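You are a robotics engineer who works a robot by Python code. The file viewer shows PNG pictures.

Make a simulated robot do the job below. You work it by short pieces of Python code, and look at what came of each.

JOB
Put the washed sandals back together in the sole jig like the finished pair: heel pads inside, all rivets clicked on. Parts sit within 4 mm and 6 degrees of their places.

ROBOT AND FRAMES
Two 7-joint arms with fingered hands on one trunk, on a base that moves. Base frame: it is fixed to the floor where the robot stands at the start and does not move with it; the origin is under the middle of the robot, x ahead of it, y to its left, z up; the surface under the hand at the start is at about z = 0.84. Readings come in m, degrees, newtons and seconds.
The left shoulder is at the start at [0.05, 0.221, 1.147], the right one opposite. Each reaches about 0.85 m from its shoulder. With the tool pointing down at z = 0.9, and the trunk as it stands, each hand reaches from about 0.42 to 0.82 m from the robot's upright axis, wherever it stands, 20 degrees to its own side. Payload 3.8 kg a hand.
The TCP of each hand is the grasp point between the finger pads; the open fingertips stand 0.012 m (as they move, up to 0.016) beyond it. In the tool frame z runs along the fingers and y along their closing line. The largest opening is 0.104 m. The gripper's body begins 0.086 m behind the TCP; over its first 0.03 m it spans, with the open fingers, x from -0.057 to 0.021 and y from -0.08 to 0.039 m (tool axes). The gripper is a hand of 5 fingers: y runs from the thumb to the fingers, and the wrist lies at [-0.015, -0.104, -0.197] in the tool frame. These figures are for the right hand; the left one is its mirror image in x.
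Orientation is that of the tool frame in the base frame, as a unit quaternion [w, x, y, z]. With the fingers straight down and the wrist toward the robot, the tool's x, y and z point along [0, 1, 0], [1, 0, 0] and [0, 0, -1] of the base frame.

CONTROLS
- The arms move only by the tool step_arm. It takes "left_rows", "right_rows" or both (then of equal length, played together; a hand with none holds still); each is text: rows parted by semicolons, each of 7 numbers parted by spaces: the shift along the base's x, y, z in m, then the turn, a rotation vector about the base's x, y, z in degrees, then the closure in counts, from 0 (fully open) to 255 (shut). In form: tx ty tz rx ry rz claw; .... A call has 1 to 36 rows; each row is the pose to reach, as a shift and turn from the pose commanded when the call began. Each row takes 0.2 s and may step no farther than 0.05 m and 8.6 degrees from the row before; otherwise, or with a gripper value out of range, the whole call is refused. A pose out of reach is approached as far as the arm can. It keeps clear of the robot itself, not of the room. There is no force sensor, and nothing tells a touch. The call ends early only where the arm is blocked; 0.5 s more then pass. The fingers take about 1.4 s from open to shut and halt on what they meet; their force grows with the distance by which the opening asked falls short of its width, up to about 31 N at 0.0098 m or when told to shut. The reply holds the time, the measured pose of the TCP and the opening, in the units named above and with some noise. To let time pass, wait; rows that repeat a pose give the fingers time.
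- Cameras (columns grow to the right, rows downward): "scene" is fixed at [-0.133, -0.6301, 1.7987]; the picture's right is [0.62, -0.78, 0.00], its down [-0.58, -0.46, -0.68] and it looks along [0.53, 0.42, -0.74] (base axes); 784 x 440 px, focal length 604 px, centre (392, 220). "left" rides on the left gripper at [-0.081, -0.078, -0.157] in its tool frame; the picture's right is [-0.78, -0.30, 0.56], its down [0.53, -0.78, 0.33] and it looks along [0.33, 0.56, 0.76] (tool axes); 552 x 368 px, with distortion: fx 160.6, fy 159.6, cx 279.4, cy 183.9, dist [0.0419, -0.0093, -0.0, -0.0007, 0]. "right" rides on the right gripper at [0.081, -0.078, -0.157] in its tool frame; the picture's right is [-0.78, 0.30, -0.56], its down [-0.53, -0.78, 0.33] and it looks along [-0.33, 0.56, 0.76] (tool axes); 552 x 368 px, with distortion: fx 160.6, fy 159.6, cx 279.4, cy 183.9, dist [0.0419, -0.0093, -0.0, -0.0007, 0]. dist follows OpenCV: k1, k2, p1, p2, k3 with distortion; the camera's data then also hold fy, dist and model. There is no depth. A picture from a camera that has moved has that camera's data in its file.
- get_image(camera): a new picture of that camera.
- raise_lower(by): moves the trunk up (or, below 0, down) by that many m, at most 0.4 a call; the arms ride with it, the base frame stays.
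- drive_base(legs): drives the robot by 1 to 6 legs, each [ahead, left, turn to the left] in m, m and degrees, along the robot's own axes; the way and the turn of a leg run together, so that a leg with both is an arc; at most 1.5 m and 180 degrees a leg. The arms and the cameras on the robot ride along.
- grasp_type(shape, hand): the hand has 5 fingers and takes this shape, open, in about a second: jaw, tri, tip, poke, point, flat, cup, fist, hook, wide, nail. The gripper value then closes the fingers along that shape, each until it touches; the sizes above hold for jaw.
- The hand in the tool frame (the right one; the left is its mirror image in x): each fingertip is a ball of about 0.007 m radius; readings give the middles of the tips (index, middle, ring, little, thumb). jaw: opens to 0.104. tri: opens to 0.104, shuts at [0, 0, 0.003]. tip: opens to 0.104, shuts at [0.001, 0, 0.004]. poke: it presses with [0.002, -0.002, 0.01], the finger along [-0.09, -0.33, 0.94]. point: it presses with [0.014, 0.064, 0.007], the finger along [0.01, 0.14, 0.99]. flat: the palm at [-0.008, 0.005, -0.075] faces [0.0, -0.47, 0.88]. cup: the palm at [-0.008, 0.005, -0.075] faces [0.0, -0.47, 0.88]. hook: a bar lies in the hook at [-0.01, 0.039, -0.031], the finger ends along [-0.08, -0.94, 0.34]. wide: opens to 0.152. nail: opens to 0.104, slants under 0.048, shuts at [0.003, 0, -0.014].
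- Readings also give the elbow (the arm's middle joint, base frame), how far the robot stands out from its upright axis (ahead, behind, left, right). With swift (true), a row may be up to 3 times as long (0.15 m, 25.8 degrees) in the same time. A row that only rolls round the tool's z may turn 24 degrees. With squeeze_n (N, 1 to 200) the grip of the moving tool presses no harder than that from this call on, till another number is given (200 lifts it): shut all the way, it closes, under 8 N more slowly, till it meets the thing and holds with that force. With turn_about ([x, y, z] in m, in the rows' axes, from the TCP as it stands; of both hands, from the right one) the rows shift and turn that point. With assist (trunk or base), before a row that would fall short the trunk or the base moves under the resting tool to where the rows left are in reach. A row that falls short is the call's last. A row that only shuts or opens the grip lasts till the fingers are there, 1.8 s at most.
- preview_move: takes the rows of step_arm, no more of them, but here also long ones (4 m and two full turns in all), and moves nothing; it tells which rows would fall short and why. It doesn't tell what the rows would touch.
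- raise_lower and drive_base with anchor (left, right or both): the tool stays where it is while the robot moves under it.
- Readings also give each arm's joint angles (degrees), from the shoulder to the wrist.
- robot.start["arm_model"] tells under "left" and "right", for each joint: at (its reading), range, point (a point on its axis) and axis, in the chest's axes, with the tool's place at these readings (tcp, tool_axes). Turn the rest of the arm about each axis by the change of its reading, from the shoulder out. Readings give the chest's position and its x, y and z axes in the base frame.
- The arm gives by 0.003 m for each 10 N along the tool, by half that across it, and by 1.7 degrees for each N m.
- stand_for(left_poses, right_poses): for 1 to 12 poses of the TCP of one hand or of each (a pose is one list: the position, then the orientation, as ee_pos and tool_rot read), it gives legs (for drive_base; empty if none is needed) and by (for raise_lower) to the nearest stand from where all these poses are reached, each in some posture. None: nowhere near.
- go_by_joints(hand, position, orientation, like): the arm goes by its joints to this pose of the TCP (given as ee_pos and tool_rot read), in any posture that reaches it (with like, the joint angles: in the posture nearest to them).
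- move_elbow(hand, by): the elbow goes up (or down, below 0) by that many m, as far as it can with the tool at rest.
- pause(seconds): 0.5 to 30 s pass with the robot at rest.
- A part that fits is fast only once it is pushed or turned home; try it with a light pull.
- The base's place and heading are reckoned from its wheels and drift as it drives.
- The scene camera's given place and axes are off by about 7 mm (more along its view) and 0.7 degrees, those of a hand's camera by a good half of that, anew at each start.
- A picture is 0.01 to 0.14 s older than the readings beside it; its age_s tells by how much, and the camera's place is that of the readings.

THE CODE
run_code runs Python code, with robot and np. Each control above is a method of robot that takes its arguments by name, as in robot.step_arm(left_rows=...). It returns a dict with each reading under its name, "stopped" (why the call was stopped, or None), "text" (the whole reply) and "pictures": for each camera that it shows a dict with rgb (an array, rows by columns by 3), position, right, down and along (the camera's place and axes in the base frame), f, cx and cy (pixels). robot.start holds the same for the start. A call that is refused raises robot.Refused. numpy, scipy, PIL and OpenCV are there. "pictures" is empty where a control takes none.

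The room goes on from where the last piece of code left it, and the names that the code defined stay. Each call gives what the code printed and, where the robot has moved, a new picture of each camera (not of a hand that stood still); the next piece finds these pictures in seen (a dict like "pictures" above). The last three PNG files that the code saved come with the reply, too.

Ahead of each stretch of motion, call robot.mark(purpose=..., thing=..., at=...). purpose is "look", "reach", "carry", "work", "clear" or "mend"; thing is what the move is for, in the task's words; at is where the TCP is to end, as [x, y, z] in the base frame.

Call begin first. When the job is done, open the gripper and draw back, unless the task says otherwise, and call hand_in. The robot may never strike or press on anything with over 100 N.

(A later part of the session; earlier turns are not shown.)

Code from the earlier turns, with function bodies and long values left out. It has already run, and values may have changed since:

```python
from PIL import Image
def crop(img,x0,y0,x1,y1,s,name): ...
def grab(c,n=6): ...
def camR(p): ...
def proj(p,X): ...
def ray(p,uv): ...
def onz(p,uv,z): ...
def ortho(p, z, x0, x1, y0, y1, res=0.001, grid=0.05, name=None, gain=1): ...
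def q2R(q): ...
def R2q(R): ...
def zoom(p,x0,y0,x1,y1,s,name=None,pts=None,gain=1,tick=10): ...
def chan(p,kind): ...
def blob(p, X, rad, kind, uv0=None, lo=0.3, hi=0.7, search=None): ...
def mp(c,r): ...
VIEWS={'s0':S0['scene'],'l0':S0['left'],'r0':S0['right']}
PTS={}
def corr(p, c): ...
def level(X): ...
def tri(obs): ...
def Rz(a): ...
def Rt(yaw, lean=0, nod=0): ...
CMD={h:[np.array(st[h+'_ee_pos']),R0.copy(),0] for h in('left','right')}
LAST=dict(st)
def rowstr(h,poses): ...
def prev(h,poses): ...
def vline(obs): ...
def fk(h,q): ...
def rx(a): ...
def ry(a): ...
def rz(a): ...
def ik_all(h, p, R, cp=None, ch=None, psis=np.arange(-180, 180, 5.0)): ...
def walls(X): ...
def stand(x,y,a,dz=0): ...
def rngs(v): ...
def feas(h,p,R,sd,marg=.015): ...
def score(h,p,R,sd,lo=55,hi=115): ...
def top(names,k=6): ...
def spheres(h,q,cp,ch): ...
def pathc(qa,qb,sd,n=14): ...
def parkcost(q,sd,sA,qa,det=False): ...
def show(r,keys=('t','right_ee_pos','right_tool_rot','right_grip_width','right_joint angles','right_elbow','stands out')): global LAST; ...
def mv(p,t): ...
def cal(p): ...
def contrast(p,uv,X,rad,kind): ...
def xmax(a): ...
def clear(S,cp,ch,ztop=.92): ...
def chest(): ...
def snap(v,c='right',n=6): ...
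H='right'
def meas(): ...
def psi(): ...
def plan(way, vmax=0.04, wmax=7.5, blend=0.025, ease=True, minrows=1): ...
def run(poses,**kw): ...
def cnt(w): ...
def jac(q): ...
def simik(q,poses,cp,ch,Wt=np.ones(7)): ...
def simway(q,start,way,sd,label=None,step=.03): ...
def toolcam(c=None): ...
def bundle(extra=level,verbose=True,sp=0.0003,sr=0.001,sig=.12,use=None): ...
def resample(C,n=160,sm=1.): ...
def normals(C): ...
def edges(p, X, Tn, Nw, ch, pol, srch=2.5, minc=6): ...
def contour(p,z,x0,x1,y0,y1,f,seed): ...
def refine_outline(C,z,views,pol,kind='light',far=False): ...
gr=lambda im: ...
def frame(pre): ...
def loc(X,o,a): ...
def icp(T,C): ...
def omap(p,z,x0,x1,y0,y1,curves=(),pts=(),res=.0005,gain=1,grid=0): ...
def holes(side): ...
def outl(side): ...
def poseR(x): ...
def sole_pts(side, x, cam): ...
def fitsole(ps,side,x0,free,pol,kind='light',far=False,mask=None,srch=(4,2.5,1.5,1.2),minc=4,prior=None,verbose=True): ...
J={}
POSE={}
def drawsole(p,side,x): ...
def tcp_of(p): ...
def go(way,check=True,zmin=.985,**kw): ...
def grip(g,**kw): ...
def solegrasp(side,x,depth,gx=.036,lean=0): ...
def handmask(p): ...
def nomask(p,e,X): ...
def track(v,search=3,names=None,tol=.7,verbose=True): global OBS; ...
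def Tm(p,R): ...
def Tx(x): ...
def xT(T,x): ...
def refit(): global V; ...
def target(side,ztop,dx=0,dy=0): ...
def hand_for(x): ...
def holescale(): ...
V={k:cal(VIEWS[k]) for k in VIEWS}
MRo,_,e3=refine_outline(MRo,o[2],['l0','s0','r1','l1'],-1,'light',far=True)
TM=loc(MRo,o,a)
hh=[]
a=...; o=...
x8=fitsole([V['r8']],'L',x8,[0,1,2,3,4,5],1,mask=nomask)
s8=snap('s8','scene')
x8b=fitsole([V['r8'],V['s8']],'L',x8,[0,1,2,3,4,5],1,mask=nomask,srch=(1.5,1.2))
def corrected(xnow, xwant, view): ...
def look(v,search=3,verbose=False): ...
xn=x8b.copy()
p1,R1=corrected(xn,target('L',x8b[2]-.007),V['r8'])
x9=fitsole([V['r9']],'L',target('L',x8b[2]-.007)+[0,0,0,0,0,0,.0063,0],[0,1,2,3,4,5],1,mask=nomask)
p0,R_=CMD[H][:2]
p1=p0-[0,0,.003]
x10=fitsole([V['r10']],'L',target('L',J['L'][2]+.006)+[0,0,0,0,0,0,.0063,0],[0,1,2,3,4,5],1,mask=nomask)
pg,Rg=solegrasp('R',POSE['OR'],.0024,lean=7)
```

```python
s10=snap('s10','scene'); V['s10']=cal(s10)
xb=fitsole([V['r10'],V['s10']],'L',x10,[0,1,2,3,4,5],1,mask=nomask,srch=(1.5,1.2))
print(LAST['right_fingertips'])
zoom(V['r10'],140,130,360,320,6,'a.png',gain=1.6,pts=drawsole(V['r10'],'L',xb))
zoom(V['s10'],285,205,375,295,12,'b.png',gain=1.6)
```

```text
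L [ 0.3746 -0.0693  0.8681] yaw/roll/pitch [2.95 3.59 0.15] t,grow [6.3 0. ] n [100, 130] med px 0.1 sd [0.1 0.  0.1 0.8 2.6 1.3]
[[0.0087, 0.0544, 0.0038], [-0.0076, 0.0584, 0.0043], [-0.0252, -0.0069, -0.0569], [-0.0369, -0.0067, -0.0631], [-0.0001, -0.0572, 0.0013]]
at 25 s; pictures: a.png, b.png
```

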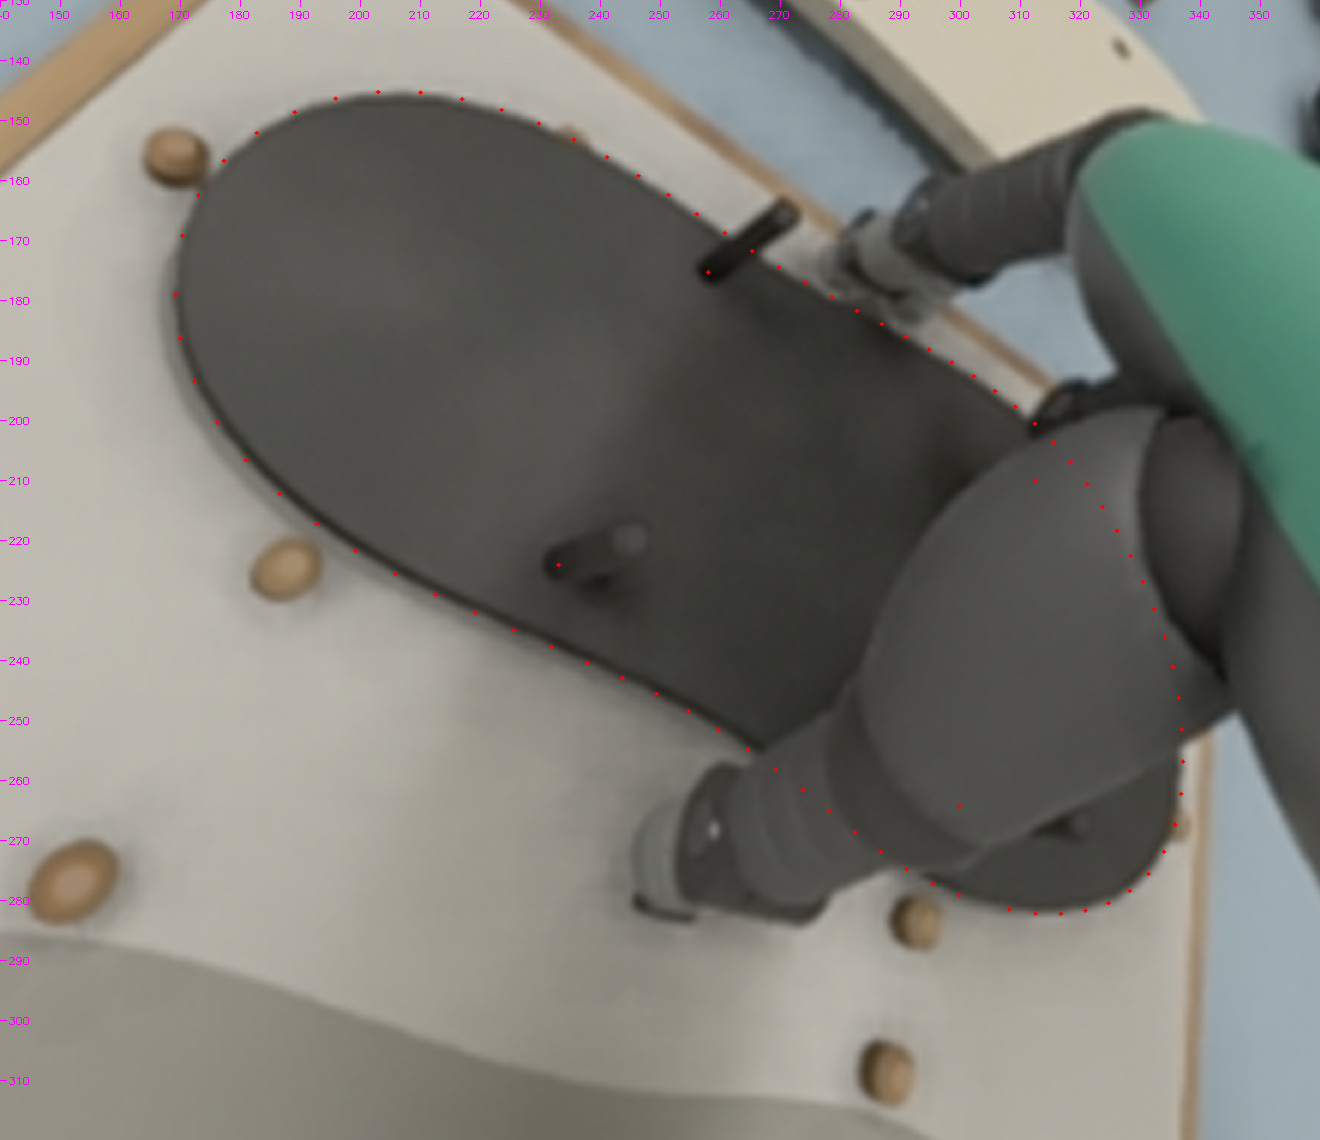

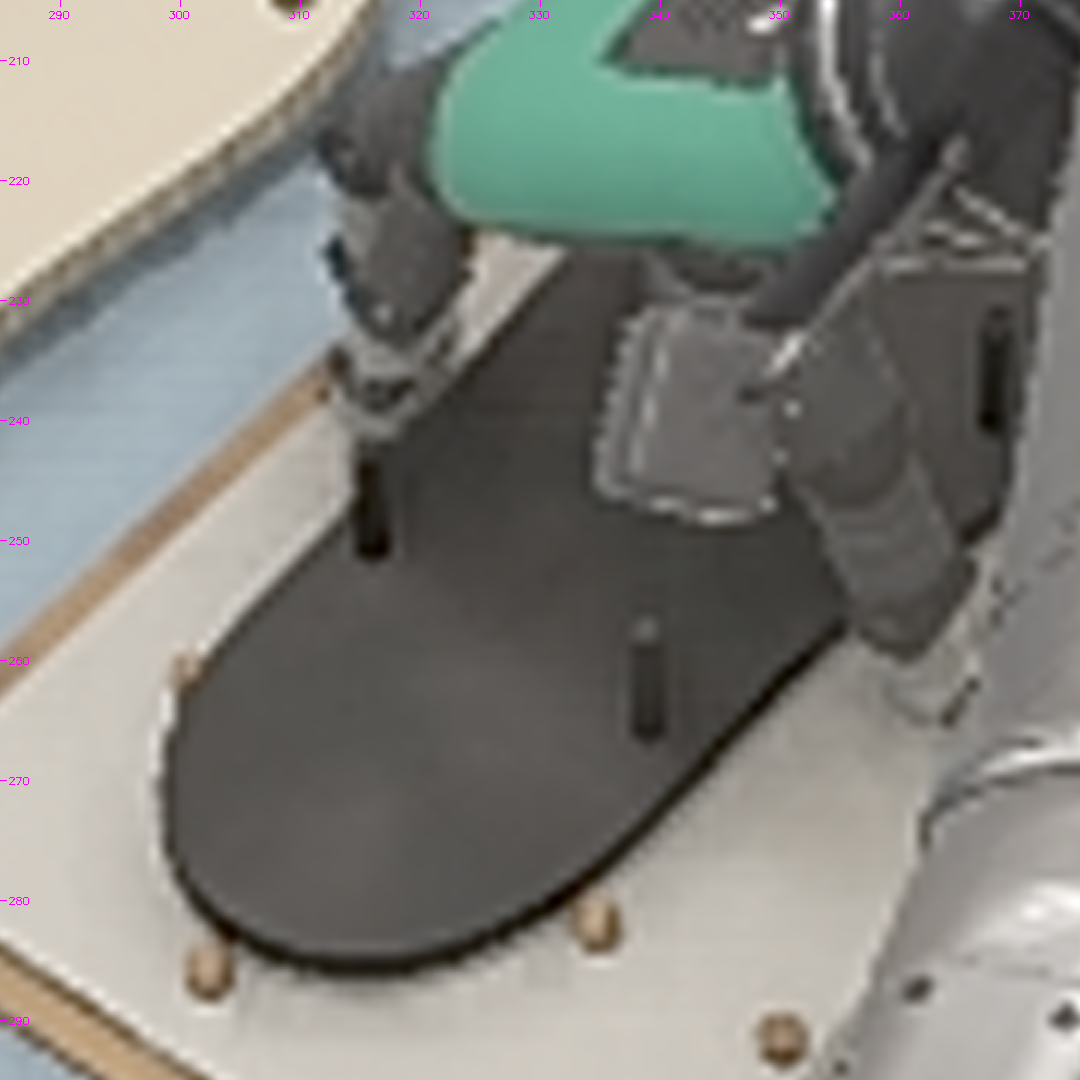

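```python
robot.mark(purpose='mend',thing='left outsole (nudge it off the pegs)',at=[0.411,-0.075,0.872])
p0,R_,g=CMD[H]; p1=p0+[0,0,.0055]; p2=p1+[0,-.0064,0]
r=run([(p1,R_,g),((p1+p2)/2,R_,g),(p2,R_,g),(p2,R_,g)]); print(r['right_fingertips'])
look('r11'); x11=fitsole([V['r11']],'L',target('L',J['L'][2]+.007)+[0,0,0,0,0,0,.0063,0],[0,1,2,3,4,5],1,mask=nomask)
V['s11']=cal(snap('s11','scene')); x11=fitsole([V['r11'],V['s11']],'L',x11,[0,1,2,3,4,5],1,mask=nomask,srch=(1.5,1.2))
print('offset',(x11[:3]-J['L'][:3]).round(4),np.degrees(x11[3]-J['L'][3]).round(2),'tcp',tcp_of(V['r11'])[0].round(4))
```

```text
t 26.4 stop None pos [ 0.41   -0.0759  0.8714] err [ 0.8 -0.3 -0.2] rot [-0.35 -0.1   0.33] w 0.0971 psi 102.2 elbow [0.1419, -0.3331, 1.1165] q [86.9, 131.4, -82.3, 118.8, 134.1, -64.2, -72.4]
[[0.0087, 0.0544, 0.0038], [-0.009, 0.0564, 0.0039], [-0.0253, -0.0072, -0.0565], [-0.0363, -0.0087, -0.0617], [-0.0001, -0.0559, 0.0033]]
L [ 0.3752 -0.0704  0.8654] yaw/roll/pitch [2.37 0.32 0.1 ] t,grow [6.3 0. ] n [99] med px 0.07 sd [0.1 0.1 0.3 2.  5.2 3.8]
L [ 0.3751 -0.0703  0.8653] yaw/roll/pitch [ 2.32  0.32 -0.06] t,grow [6.3 0. ] n [98, 115] med px 0.1 sd [0.1 0.1 0.1 0.9 2.6 1.4]
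offset [0.0012 0.0004 0.0068] -0.59 tcp [ 0.4101 -0.0755  0.8718]
at 27 s; pictures: scene, right
```

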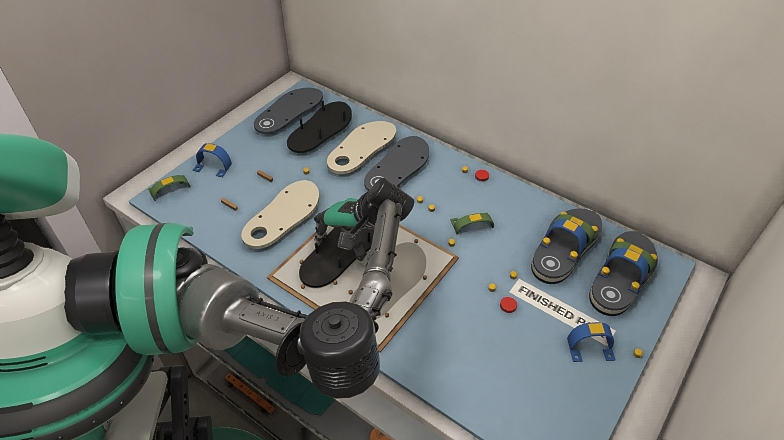

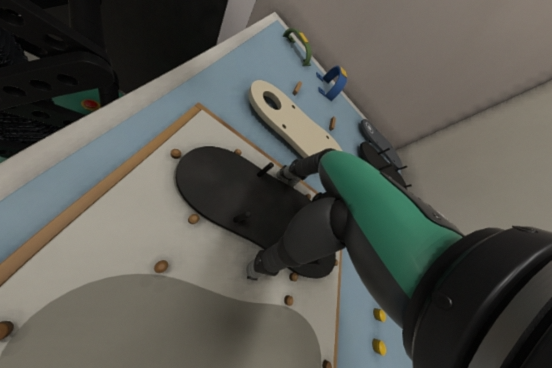

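```python
NOD=0.
pg,Rg=solegrasp('R',POSE['OR'],.0015,lean=7); print(pg)
robot.mark(purpose='reach',thing='right outsole',at=pg.round(3).tolist())
p0,R_,g=CMD[H]
r=go([(p0+[0,.005,.004],R_,g,.01),(p0+[0,.006,.06],R_,g,.03),(pg+[-.02,-.02,.065],Rg,g),(pg+[0,0,.04],Rg,g,.025)])
look('r12',verbose=True); V['s12']=cal(snap('s12','scene'))
xo=fitsole([V['r12']],'R',POSE['OR'],[0,1,2,3],1,mask=nomask)
print('tcp',tcp_of(V['r12'])[0].round(4))
POSE['OL']=fitsole([V['s12']],'L',x11*[1,1,1,1,0,0,1,0],[0,1,3],1,srch=(1.5,1.2))
zoom(V['r12'],140,130,360,320,6,'a.png',gain=1.6,pts=drawsole(V['r12'],'R',xo))
```

```text
[0.66746122 0.22537646 0.86814407]
t 30.0 stop None pos [0.6667 0.2253 0.9088] err [-0.8 -0.1  0.7] rot [-0.3  -0.   -0.02] w 0.0969 psi 62.5 elbow [0.3824, -0.0374, 1.0507] q [94.5, 47.1, -56.2, 40.5, 93.2, -77.8, -61.4]
r12 6 ['ML_FL', 'ML_RL', 'IL_FR', 'IL_RR', 'IL_C', 'r1'] [ 0.7  0.3 -0.9  2.2 -0.6  1.1]
R [0.6316 0.2243 0.8672] yaw/roll/pitch [2.7 0.  0. ] t,grow [6.3 0.2] n [97] med px 0.06 sd [0.1 0.1 0.2 1. ]
tcp [0.666  0.2252 0.9091]
L [ 0.375  -0.0702  0.8653] yaw/roll/pitch [ 2.41  0.   -0.  ] t,grow [6.3 0. ] n [156] med px 0.07 sd [0.1 0.1 1.2]
at 30 s; pictures: scene, right, a.png
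```

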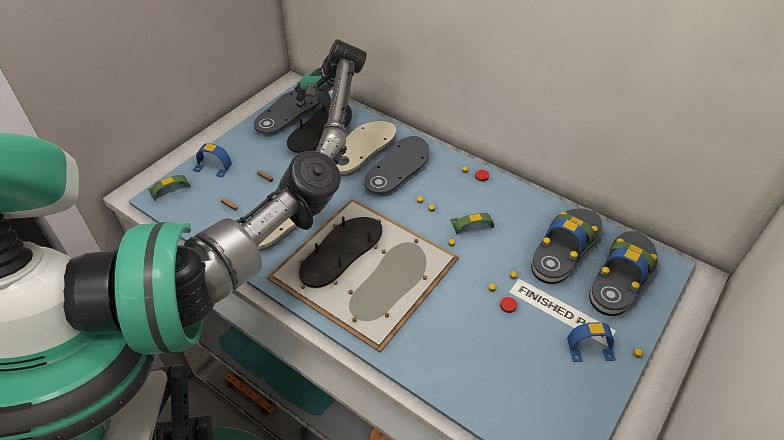

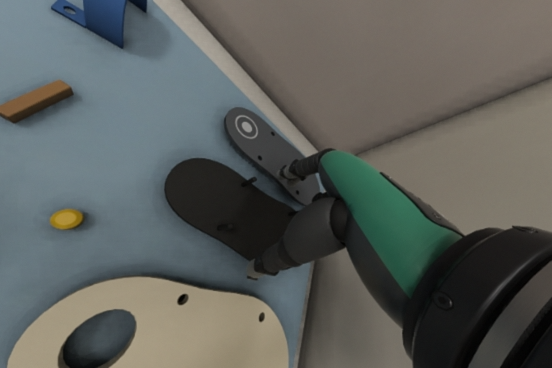

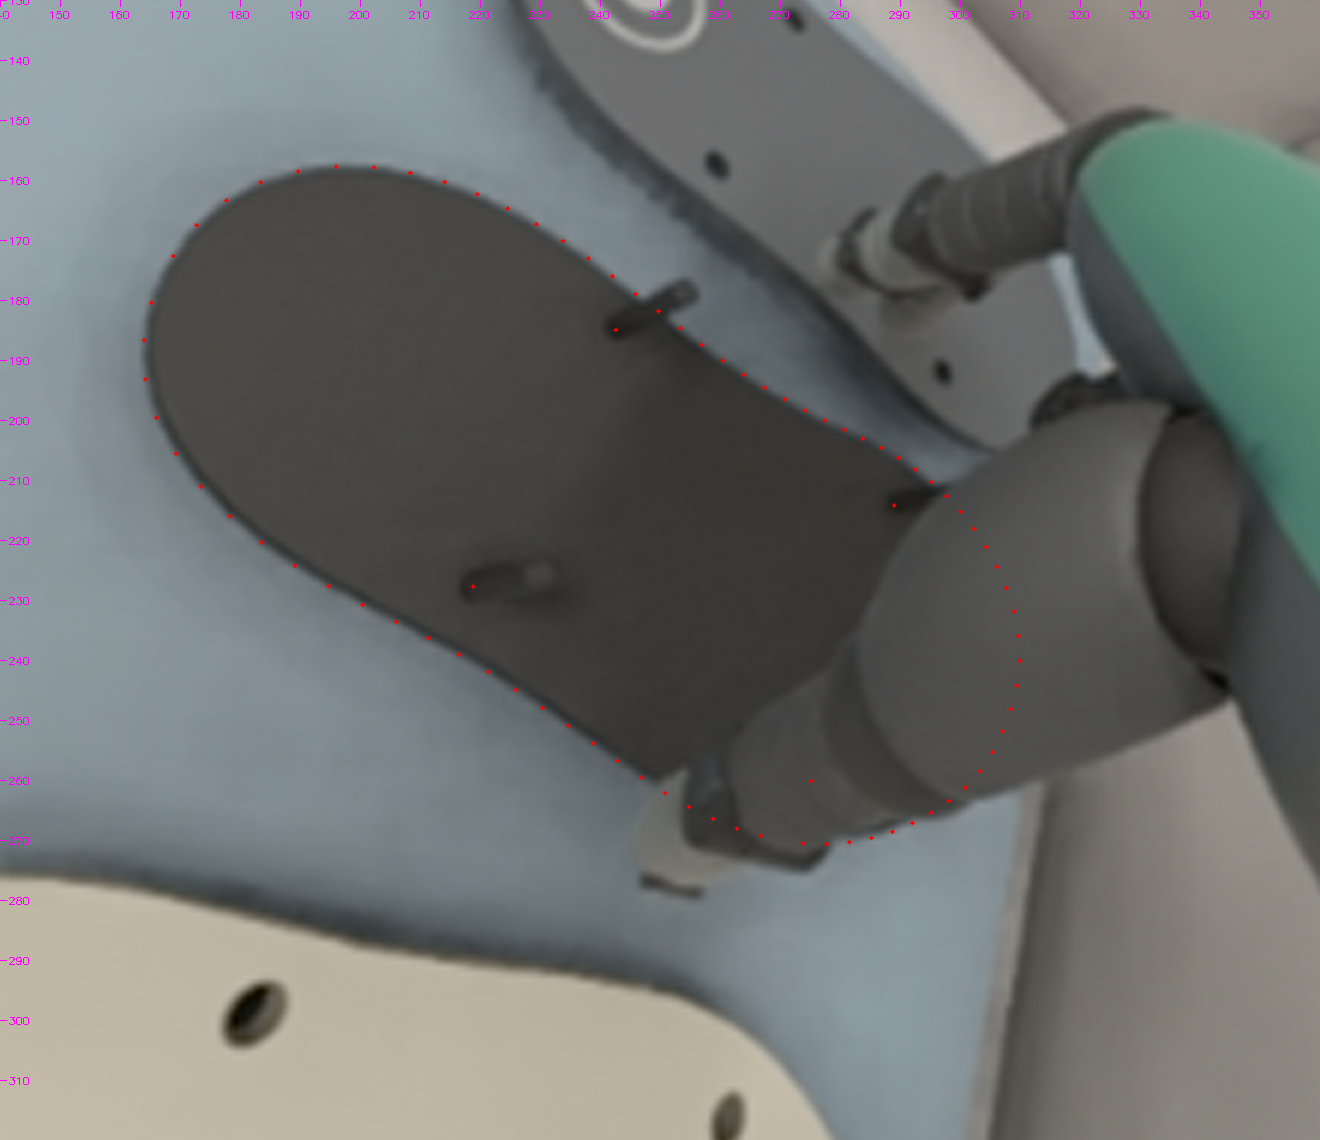

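```python
def bias(v):
    t,R=tcp_of(V[v]); t=(t*2+VIEWS[v]['tcp'])/3; return t-CMD[H][0]
pg,Rg=solegrasp('R',xo,.0015,lean=7); b=bias('r12'); print(pg,b)
r=go([(pg-b,Rg,CMD[H][2],.02)])
look('r13'); xg=fitsole([V['r13']],'R',xo,[0,1,2,3],1,mask=nomask); t=tcp_of(V['r13'])[0]; print('tcp-top',(t-xg[:3]).round(4))
if -.0005<t[2]-xg[2]<.003:
    r=grip(255,squeeze_n=15); print(r['right_fingertips'])
    look('r14'); xg=fitsole([V['r14']],'R',xg,[0,1,2,3,4,5],1,mask=nomask)
```

```text
[0.66727527 0.22509001 0.86863633] [-0.00120161 -0.00014437  0.00088091]
t 31.1 stop None pos [0.6702 0.2264 0.8685] err [1.7 1.2 0.7] rot [-0.18 -0.11  0.28] w 0.0969 psi 63.5 elbow [0.3767, -0.0358, 1.0345] q [89.9, 46.7, -55.1, 39.8, 93.6, -74.2, -63.9]
R [0.6317 0.2244 0.867 ] yaw/roll/pitch [2.82 0.   0.  ] t,grow [6.3 0.2] n [88] med px 0.11 sd [0.1 0.1 0.1 1. ]
tcp-top [0.0376 0.0008 0.0014]
t 32.6 stop None pos [0.6703 0.2263 0.8683] err [1.8 1.1 0.5] rot [-0.3  -0.23  0.38] w 0.0845 psi 63.5 elbow [0.3767, -0.0358, 1.0345] q [89.9, 46.7, -55.1, 39.7, 93.6, -74.1, -64.0]
[[0.0086, 0.0448, 0.0044], [-0.0081, 0.0461, 0.0043], [-0.0253, -0.0072, -0.0565], [-0.0363, -0.0087, -0.0617], [0.0003, -0.0505, 0.0042]]
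R [0.6319 0.2235 0.8671] yaw/roll/pitch [ 2.69 -0.01  0.45] t,grow [6.3 0.2] n [89] med px 0.06 sd [0.1 0.1 0.3 2.1 6.  4.2]
at 33 s; pictures: scene, right
```

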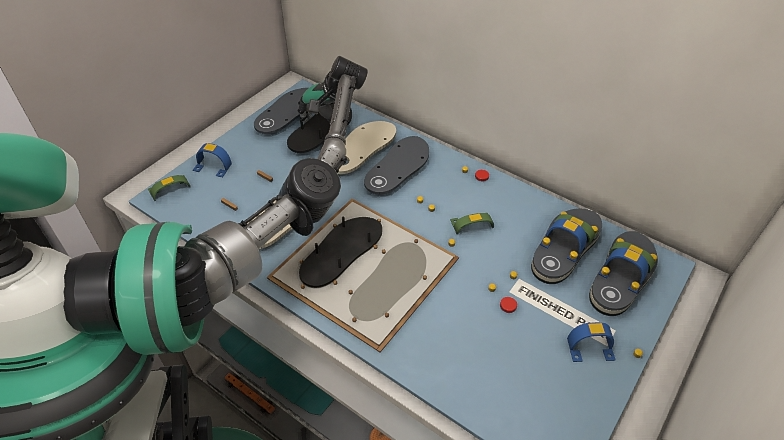

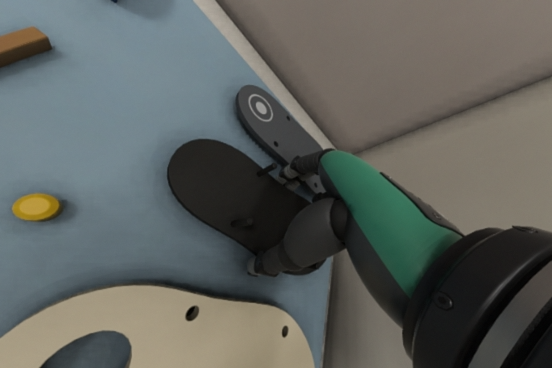

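```python
xg[4:6]=0; GRASP=np.linalg.inv(Tm(*tcp_of(V['r14'])))@Tx(xg)
ph,Rh=hand_for(target('R',J['R'][2]+.0065+.012)); print(ph)
robot.mark(purpose='carry',thing='right outsole to the sole jig',at=(ph-[0,0,.008]).round(3).tolist())
p0,R_=CMD[H][:2]
r=go([(p0+[0,0,.02],R_,255,.015),(p0+[-.015,-.02,.055],R_,255,.03),((*ph[:2],.925),Rh,255),(ph,Rh,255,.02)])
look('r15',verbose=True); V['s15']=cal(snap('s15','scene'))
xp=xT(Tm(*tcp_of(V['r15']))@GRASP,xg); print(xp.round(4))
xh=fitsole([V['r15']],'R',xp,[0,1,2,3,4,5],1,mask=nomask)
xh2=fitsole([V['r15'],V['s15']],'R',xh,[0,1,2,3,4,5],1,mask=nomask,srch=(1.5,1.2))
print('OL check'); fitsole([V['r15']],'L',POSE['OL'],[0,1,3],1,mask=nomask)
print('offset',(xh2[:3]-J['R'][:3]).round(4),np.degrees(xh2[3]-J['R'][3]).round(2),'tcp',tcp_of(V['r15'])[0].round(4))
zoom(V['r15'],140,100,380,320,5.5,'a.png',gain=1.6,pts=drawsole(V['r15'],'R',xh2))
```

```text
[ 0.41775448 -0.19310818  0.87792196]
t 36.7 stop None pos [ 0.4182 -0.1927  0.8792] err [0.4 0.4 1.3] rot [-0.45 -0.28  0.19] w 0.0816 psi 101.2 elbow [0.0914, -0.3386, 1.1174] q [90.2, 141.2, -85.9, 109.2, 135.0, -72.4, -91.3]
r15 10 ['MR_FR', 'MR_RL', 'MR_RR', 'pL_RL', 'pL_H', 'pR_FR', 'pR_RR', 'pR_H', 'r1', 'r5'] [-0.2  1.2 -0.2 -1.4  2.2  1.3]
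[ 3.802e-01 -1.953e-01  8.781e-01  5.340e-02 -7.700e-03 -5.600e-03
  6.300e-03  2.000e-04]
R [ 0.3802 -0.1945  0.8782] yaw/roll/pitch [ 2.5  -0.38  0.08] t,grow [6.3 0.2] n [88] med px 0.12 sd [0.1 0.2 0.5 3.  8.  5.6]
R [ 0.3802 -0.1945  0.8782] yaw/roll/pitch [ 2.5  -0.41  0.06] t,grow [6.3 0.2] n [88, 91] med px 0.13 sd [0.1 0.1 0.2 1.2 3.7 2. ]
OL check
L [ 0.3749 -0.0707  0.8653] yaw/roll/pitch [ 2.75  0.   -0.  ] t,grow [6.3 0. ] n [89] med px 0.1 sd [0.1 0.1 2.4]
offset [-0.0001  0.0006  0.0198] -0.41 tcp [ 0.4177 -0.1932  0.8793]
at 37 s; pictures: scene, right, a.png
```

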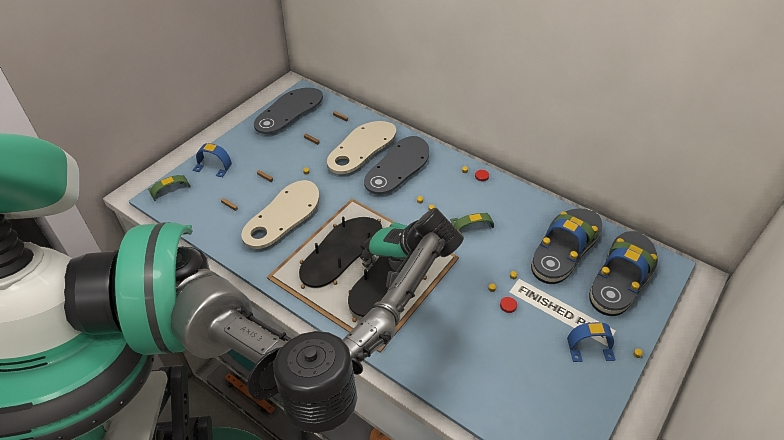

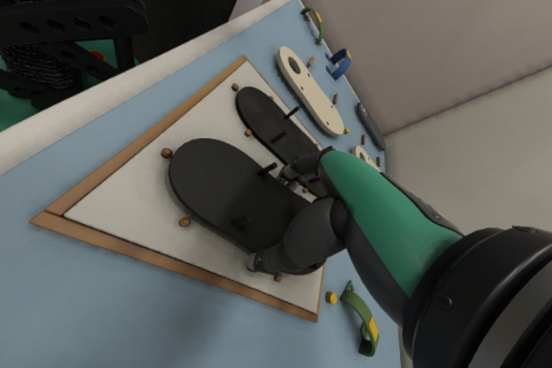

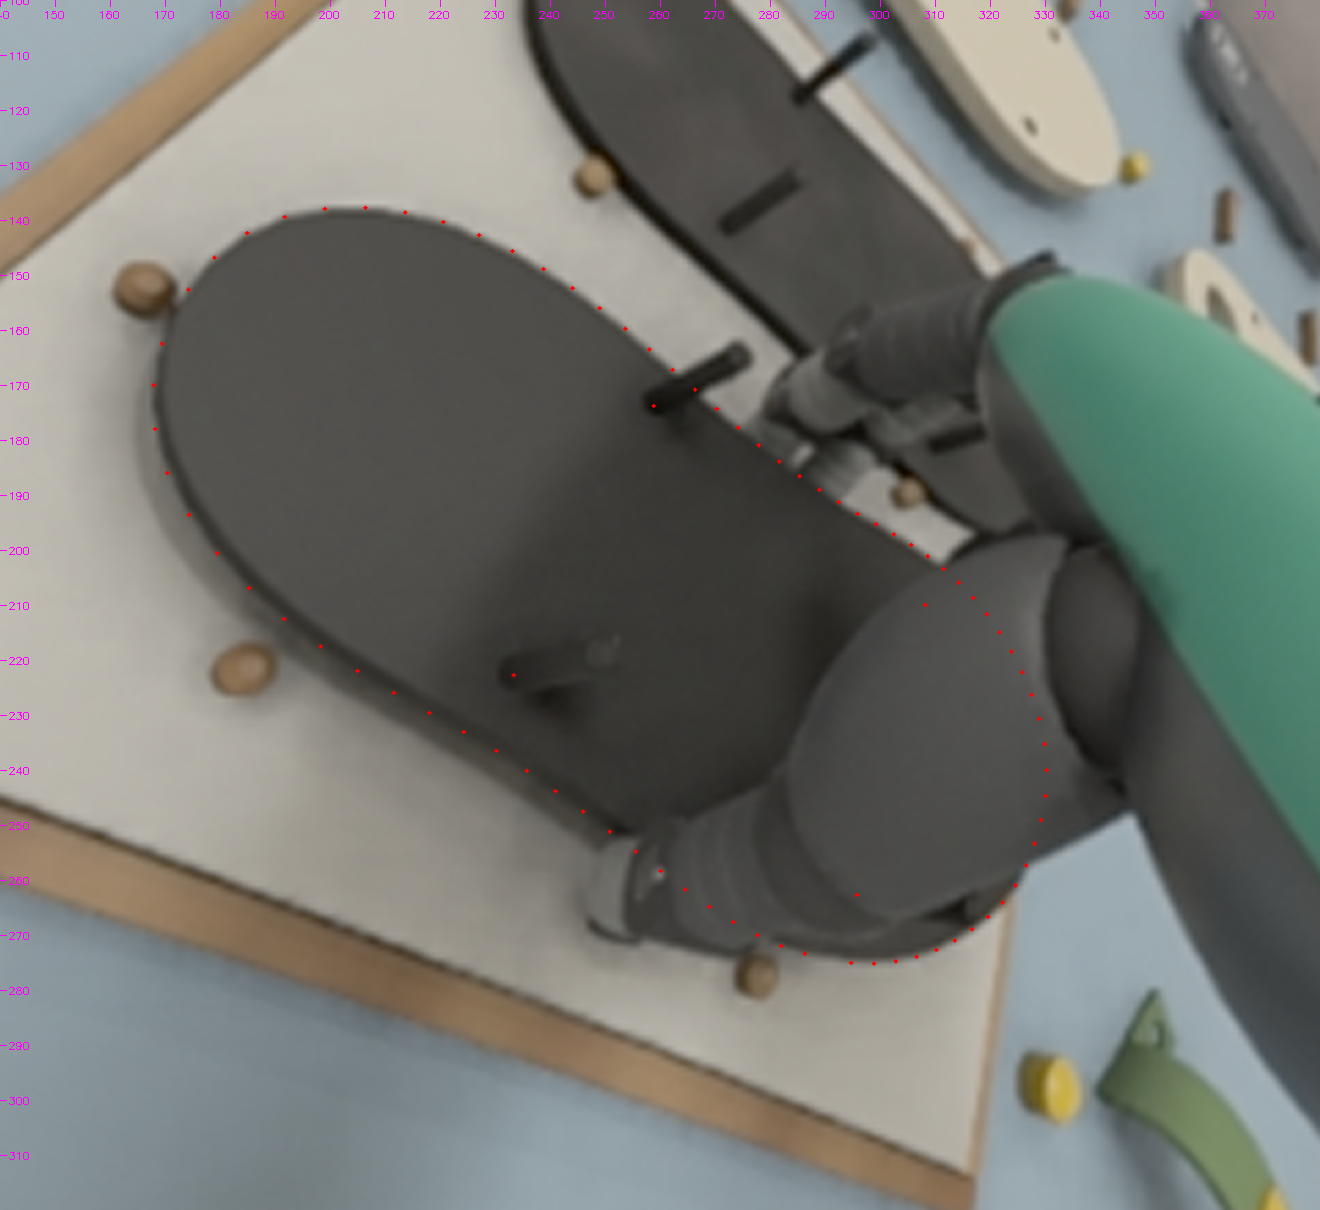

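```python
xn=xh2.copy(); xn[4:6]=np.radians([-.3,0]); xw=target('R',xn[2]-.009); xw[3]=np.radians(2.8)
p1,R1=corrected(xn,xw,V['r15'])
r=go([(p1,R1,255,.005)])
look('r16'); xw[6:]=.0063,0
x9=fitsole([V['r16']],'R',xw,[0,1,2,3,4,5],1,mask=nomask)
off=x9[:3]-J['R'][:3]; print('offset',off.round(4),np.degrees(x9[3]-J['R'][3]).round(2),'tcp',tcp_of(V['r16'])[0].round(4))
if np.abs(off[:2]).max()<.0009 and off[2]<.0125:
    robot.mark(purpose='clear',thing='right outsole',at=(p1+[0,0,.06]).round(3).tolist())
    r=grip(cnt(.096))
    look('r17'); xw[2]=J['R'][2]+.0068; x10=fitsole([V['r17']],'R',xw,[0,1,2,3,4,5],1,mask=nomask)
    print('offset',(x10[:3]-J['R'][:3]).round(4),np.degrees(x10[3]-J['R'][3]).round(2),'tcp',tcp_of(V['r17'])[0].round(4))
```

```text
t 37.5 stop None pos [ 0.4185 -0.1925  0.8731] err [0.7 1.1 4.2] rot [-0.2   0.08  0.04] w 0.0816 psi 101.4 elbow [0.0919, -0.3379, 1.1135] q [90.7, 140.7, -87.3, 108.7, 135.1, -71.9, -91.8]
R [ 0.3811 -0.194   0.8726] yaw/roll/pitch [ 2.94 -0.03  0.39] t,grow [6.3 0. ] n [88] med px 0.08 sd [0.1 0.1 0.4 2.3 6.6 4.7]
offset [0.0009 0.0011 0.0142] 0.02 tcp [ 0.4182 -0.1922  0.8731]
at 38 s; pictures: scene, right
```

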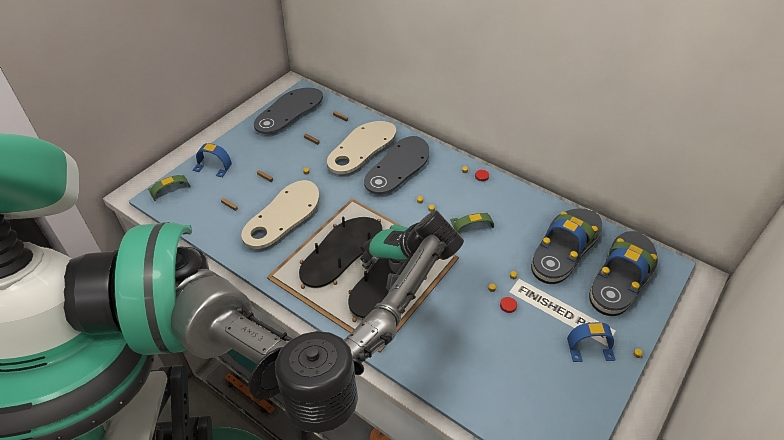

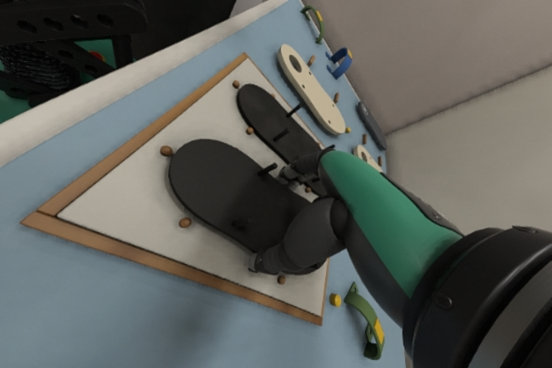

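```python
def cyl(p,c,r,z0,z1,n=14):
    a=np.linspace(0,2*np.pi,n,endpoint=False); ring=np.stack([np.cos(a),np.sin(a),0*a],1)*r
    return proj(p,np.vstack([ring+[c[0],c[1],z0],ring+[c[0],c[1],z1]]))
def patch(p,X,half=12,s=20,pts=None,gain=1.5):
    u,v=proj(p,X); return zoom(p,u-half,v-half,u+half,v+half,s,gain=gain,pts=pts,tick=0)[:2*half*s-1,:2*half*s-1]
zj=J['R'][2]
row1=[patch(V[v],PTS[n],pts=cyl(V[v],PTS[n],.004,zj,zj+.005)) for v,n in(('r16','pR_H'),('r16','pL_RR'),('r9','pR_FL'))]
row2=[patch(V[v],PTS[n]) for v,n in(('r16','pR_H'),('r16','pL_RR'),('r9','pR_FL'))]
Image.fromarray(np.vstack([np.hstack(row1),np.hstack(row2)])).save('a.png')
print(LAST['right_fingertips'])
t,R=tcp_of(V['r16']); print((np.array(LAST['right_fingertips'])@R.T+t)[:,2]-zj)
zoom(V['r16'],225,235,305,295,16,'b.png',gain=2)
```

```text
[[0.0077, 0.0436, 0.0043], [-0.0093, 0.0437, 0.003], [-0.0251, -0.0037, -0.0654], [-0.0372, -0.0052, -0.0709], [0.0013, -0.0496, 0.0043]]
[0.00914422 0.01258938 0.08266935 0.0896668  0.01040664]
at 38 s; pictures: a.png, b.png
```

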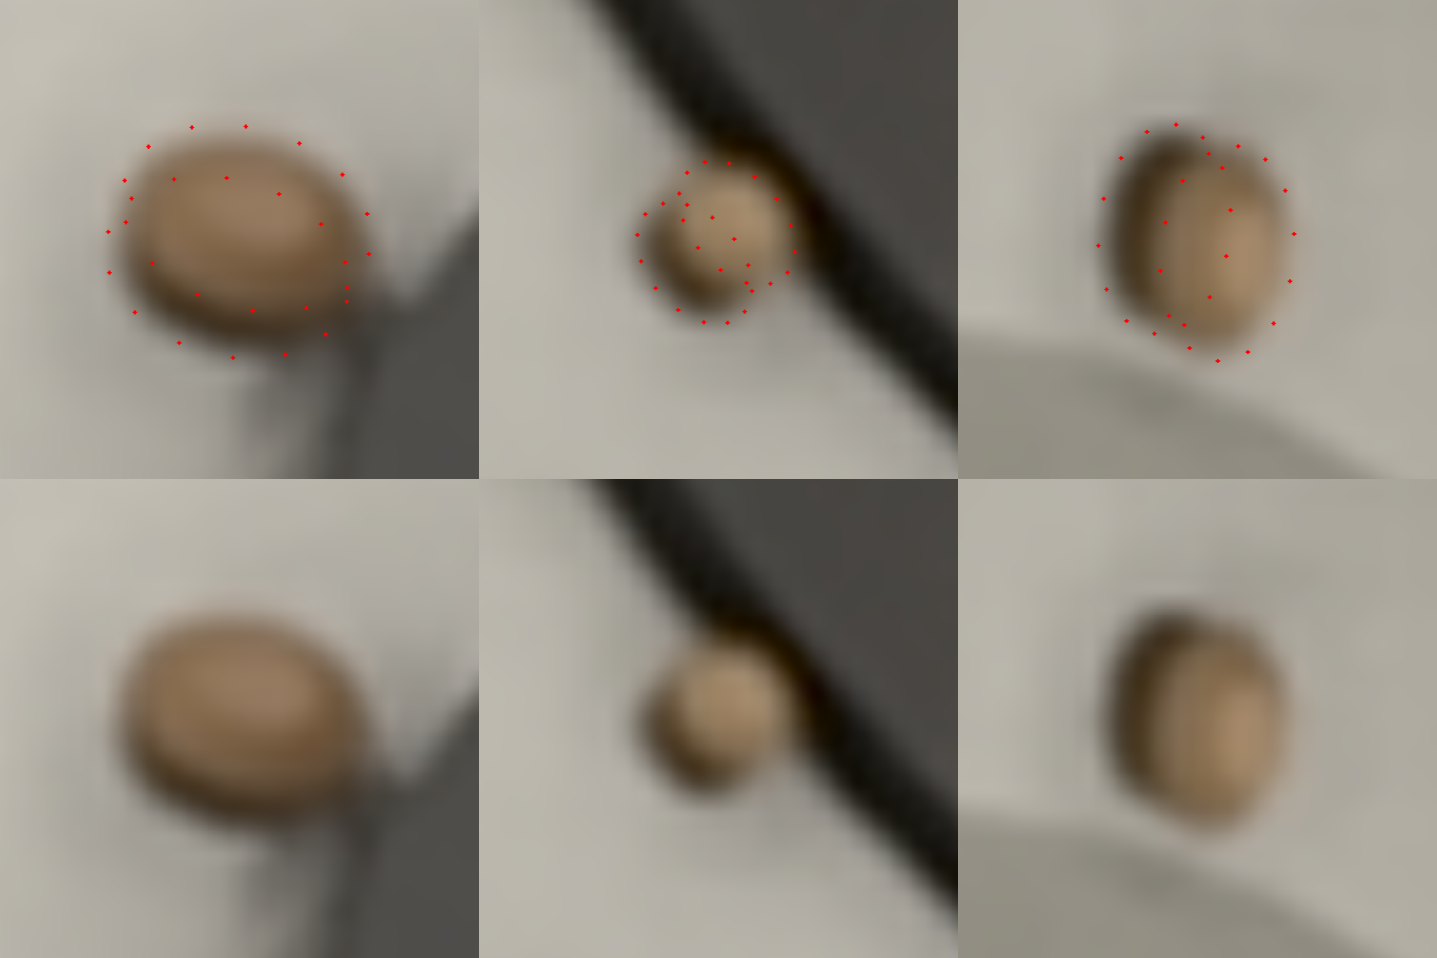

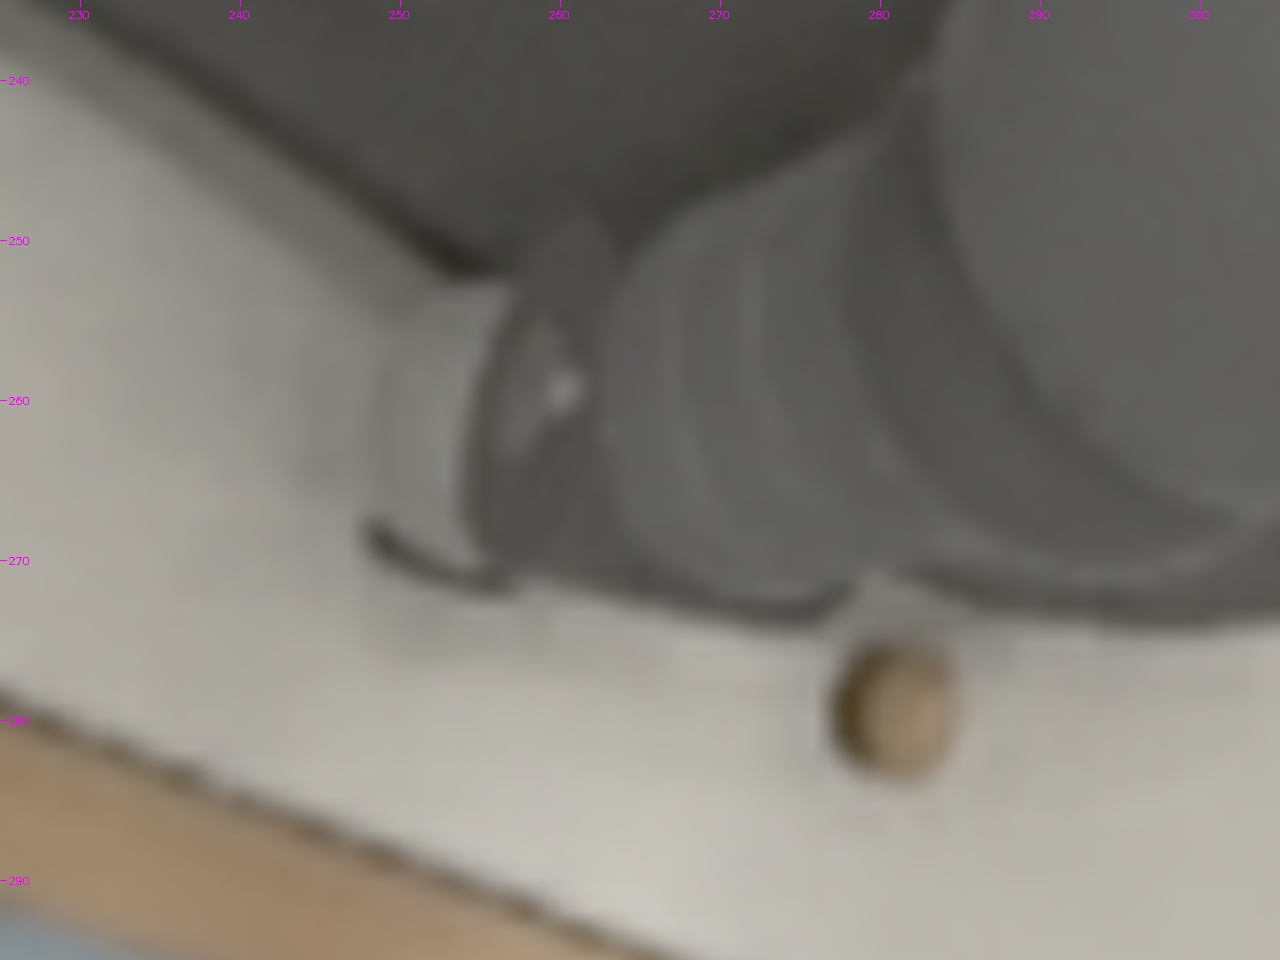

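```python
p0,R_,g=CMD[H]; p1=p0+[-.0007,-.0013,.0032]
r=run([(p1,R_,g),(p1,R_,g)])
look('r16'); xw[2]=J['R'][2]+.0145
x9=fitsole([V['r16']],'R',xw,[0,1,2,3,4,5],1,mask=nomask)
off=x9[:3]-J['R'][:3]; print('offset',off.round(4),np.degrees(x9[3]-J['R'][3]).round(2),'tcp',tcp_of(V['r16'])[0].round(4))
if np.abs(off[:2]+[0,.0002]).max()<.0009:
    robot.mark(purpose='clear',thing='right outsole',at=(p1+[0,0,.06]).round(3).tolist())
    r=grip(cnt(.096))
    look('r17'); xw[2]=J['R'][2]+.0068; x10=fitsole([V['r17']],'R',xw,[0,1,2,3,4,5],1,mask=nomask)
    print('offset',(x10[:3]-J['R'][:3]).round(4),np.degrees(x10[3]-J['R'][3]).round(2),'tcp',tcp_of(V['r17'])[0].round(4))
```

```text
t 38.0 stop None pos [ 0.419  -0.1944  0.8739] err [1.9 0.5 1.8] rot [-0.31  0.19  0.04] w 0.0816 psi 101.4 elbow [0.0919, -0.3379, 1.1135] q [90.7, 140.8, -87.2, 108.5, 135.1, -72.2, -92.0]
R [ 0.3811 -0.1955  0.8725] yaw/roll/pitch [2.87 0.32 0.49] t,grow [6.3 0. ] n [90] med px 0.08 sd [0.1 0.1 0.4 2.3 6.6 4.8]
offset [ 0.0009 -0.0003  0.014 ] -0.05 tcp [ 0.4183 -0.1938  0.8729]
at 38 s; pictures: scene
```

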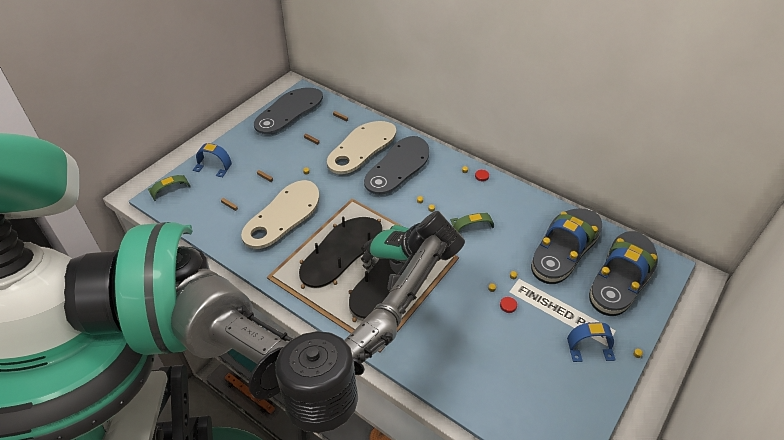

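```python
p0,R_,g=CMD[H]; p1=p0+[-.0016,0,.0006]
r=run([(p1,R_,g),(p1,R_,g)])
look('r16'); xw[2]=J['R'][2]+.0145
x9=fitsole([V['r16']],'R',xw,[0,1,2,3,4,5],1,mask=nomask)
off=x9[:3]-J['R'][:3]; print('offset',off.round(4),np.degrees(x9[3]-J['R'][3]).round(2),'tcp',tcp_of(V['r16'])[0].round(4))
if np.abs(off[:2]+[0,.0002]).max()<.0011:
    robot.mark(purpose='clear',thing='right outsole',at=(p1+[0,0,.06]).round(3).tolist())
    r=grip(cnt(.096))
    look('r17'); xw[2]=J['R'][2]+.0068; x10=fitsole([V['r17']],'R',xw,[0,1,2,3,4,5],1,mask=nomask)
    print('offset',(x10[:3]-J['R'][:3]).round(4),np.degrees(x10[3]-J['R'][3]).round(2),'tcp',tcp_of(V['r17'])[0].round(4))
```

```text
t 38.8 stop None pos [ 0.4169 -0.1939  0.8737] err [1.4 1.  1. ] rot [-0.3   0.07 -0.08] w 0.0816 psi 101.4 elbow [0.0892, -0.3424, 1.1141] q [90.6, 141.1, -87.0, 108.8, 135.0, -72.3, -91.9]
R [ 0.3796 -0.1963  0.8735] yaw/roll/pitch [2.96 0.05 0.54] t,grow [6.3 0. ] n [83] med px 0.08 sd [0.1 0.1 0.4 2.6 6.8 5. ]
offset [-0.0006 -0.0012  0.015 ] 0.04 tcp [ 0.4167 -0.1946  0.8738]
t 40.3 stop None pos [ 0.4169 -0.1939  0.8739] err [1.4 1.  1.2] rot [-0.3   0.07 -0.08] w 0.0962 psi 101.4 elbow [0.0892, -0.3424, 1.1141] q [90.6, 141.1, -87.0, 108.8, 135.0, -72.3, -91.9]
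R [ 0.3807 -0.1966  0.8649] yaw/roll/pitch [ 2.72  0.6  -0.01] t,grow [6.3 0. ] n [97] med px 0.09 sd [0.1 0.1 0.3 2.  5.4 3.8]
offset [ 0.0005 -0.0015  0.0064] -0.2 tcp [ 0.4169 -0.1947  0.8741]
at 40 s; pictures: scene, right
```

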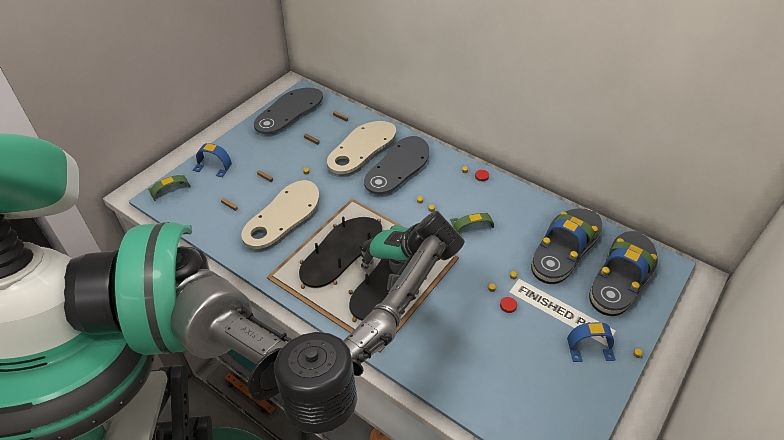

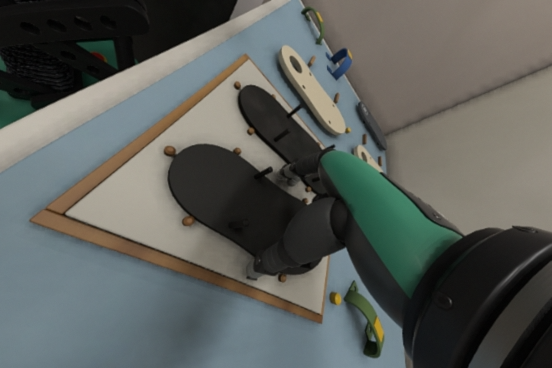

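```python
POSE['OR']=x10.copy(); POSE['OR'][4:6]=0; POSE['OR'][2]=POSE['OL'][2]=J['R'][2]+.0065
def posts(side): x=POSE['O'+side]; return np.c_[holes(side),np.zeros(4)]@poseR(x).T+x[:3]
for pre in('MR','ML','IR'):
    o,a=frame(pre); POSE[pre]=np.r_[o,a,0,0,.009 if pre[0]=='M' else .006,0]
zo=POSE['OR'][2]
r1_=[patch(V['r17'],posts('R')[2]+[0,0,.012],pts=cyl(V['r17'],posts('R')[2],.002,zo,zo+.028)),patch(V['r11'],posts('L')[2]+[0,0,.012],pts=cyl(V['r11'],posts('L')[2],.002,zo,zo+.028)),patch(V['r17'],posts('L')[2]+[0,0,.012],pts=cyl(V['r17'],posts('L')[2],.002,zo,zo+.028))]
zm=PTS['ML_RL'][2]
r2_=[patch(V['r13'],PTS['ML_RL'],pts=cyl(V['r13'],PTS['ML_RL'],.0035,zm,zm-.009)),patch(V['r6'],PTS['MR_RL'],pts=cyl(V['r6'],PTS['MR_RL'],.0035,zm,zm-.009)),patch(V['r6'],PTS['MR_FL'],pts=cyl(V['r6'],PTS['MR_FL'],.0035,zm,zm-.009))]
z1=PTS['r1'][2]
r3_=[patch(V['r16'],PTS['r5'],pts=cyl(V['r16'],PTS['r5'],.007,z1-.005,z1+.005)),patch(V['r9'],PTS['r3'],pts=cyl(V['r9'],PTS['r3'],.007,z1-.005,z1+.005)),patch(V['r6'],PTS['r1'],pts=cyl(V['r6'],PTS['r1'],.007,z1-.005,z1+.005))]
Image.fromarray(np.vstack([np.hstack(r) for r in(r1_,r2_,r3_)])).save('a.png')
print(z1,zm,zo,PTS['pad1'],PTS['IR_C'])
zoom(V['r17'],240,20,400,170,8,'b.png',gain=1.4)
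zoom(V['r13'],0,100,340,368,4,'c.png',gain=1.4)
```

```text
0.8557175612130437 0.8696825468084087 0.8649540988560622 [ 0.78170029 -0.16728006  0.85576943] [ 0.6056928  -0.00742269  0.86822146]
at 40 s; pictures: a.png, b.png, c.png
```

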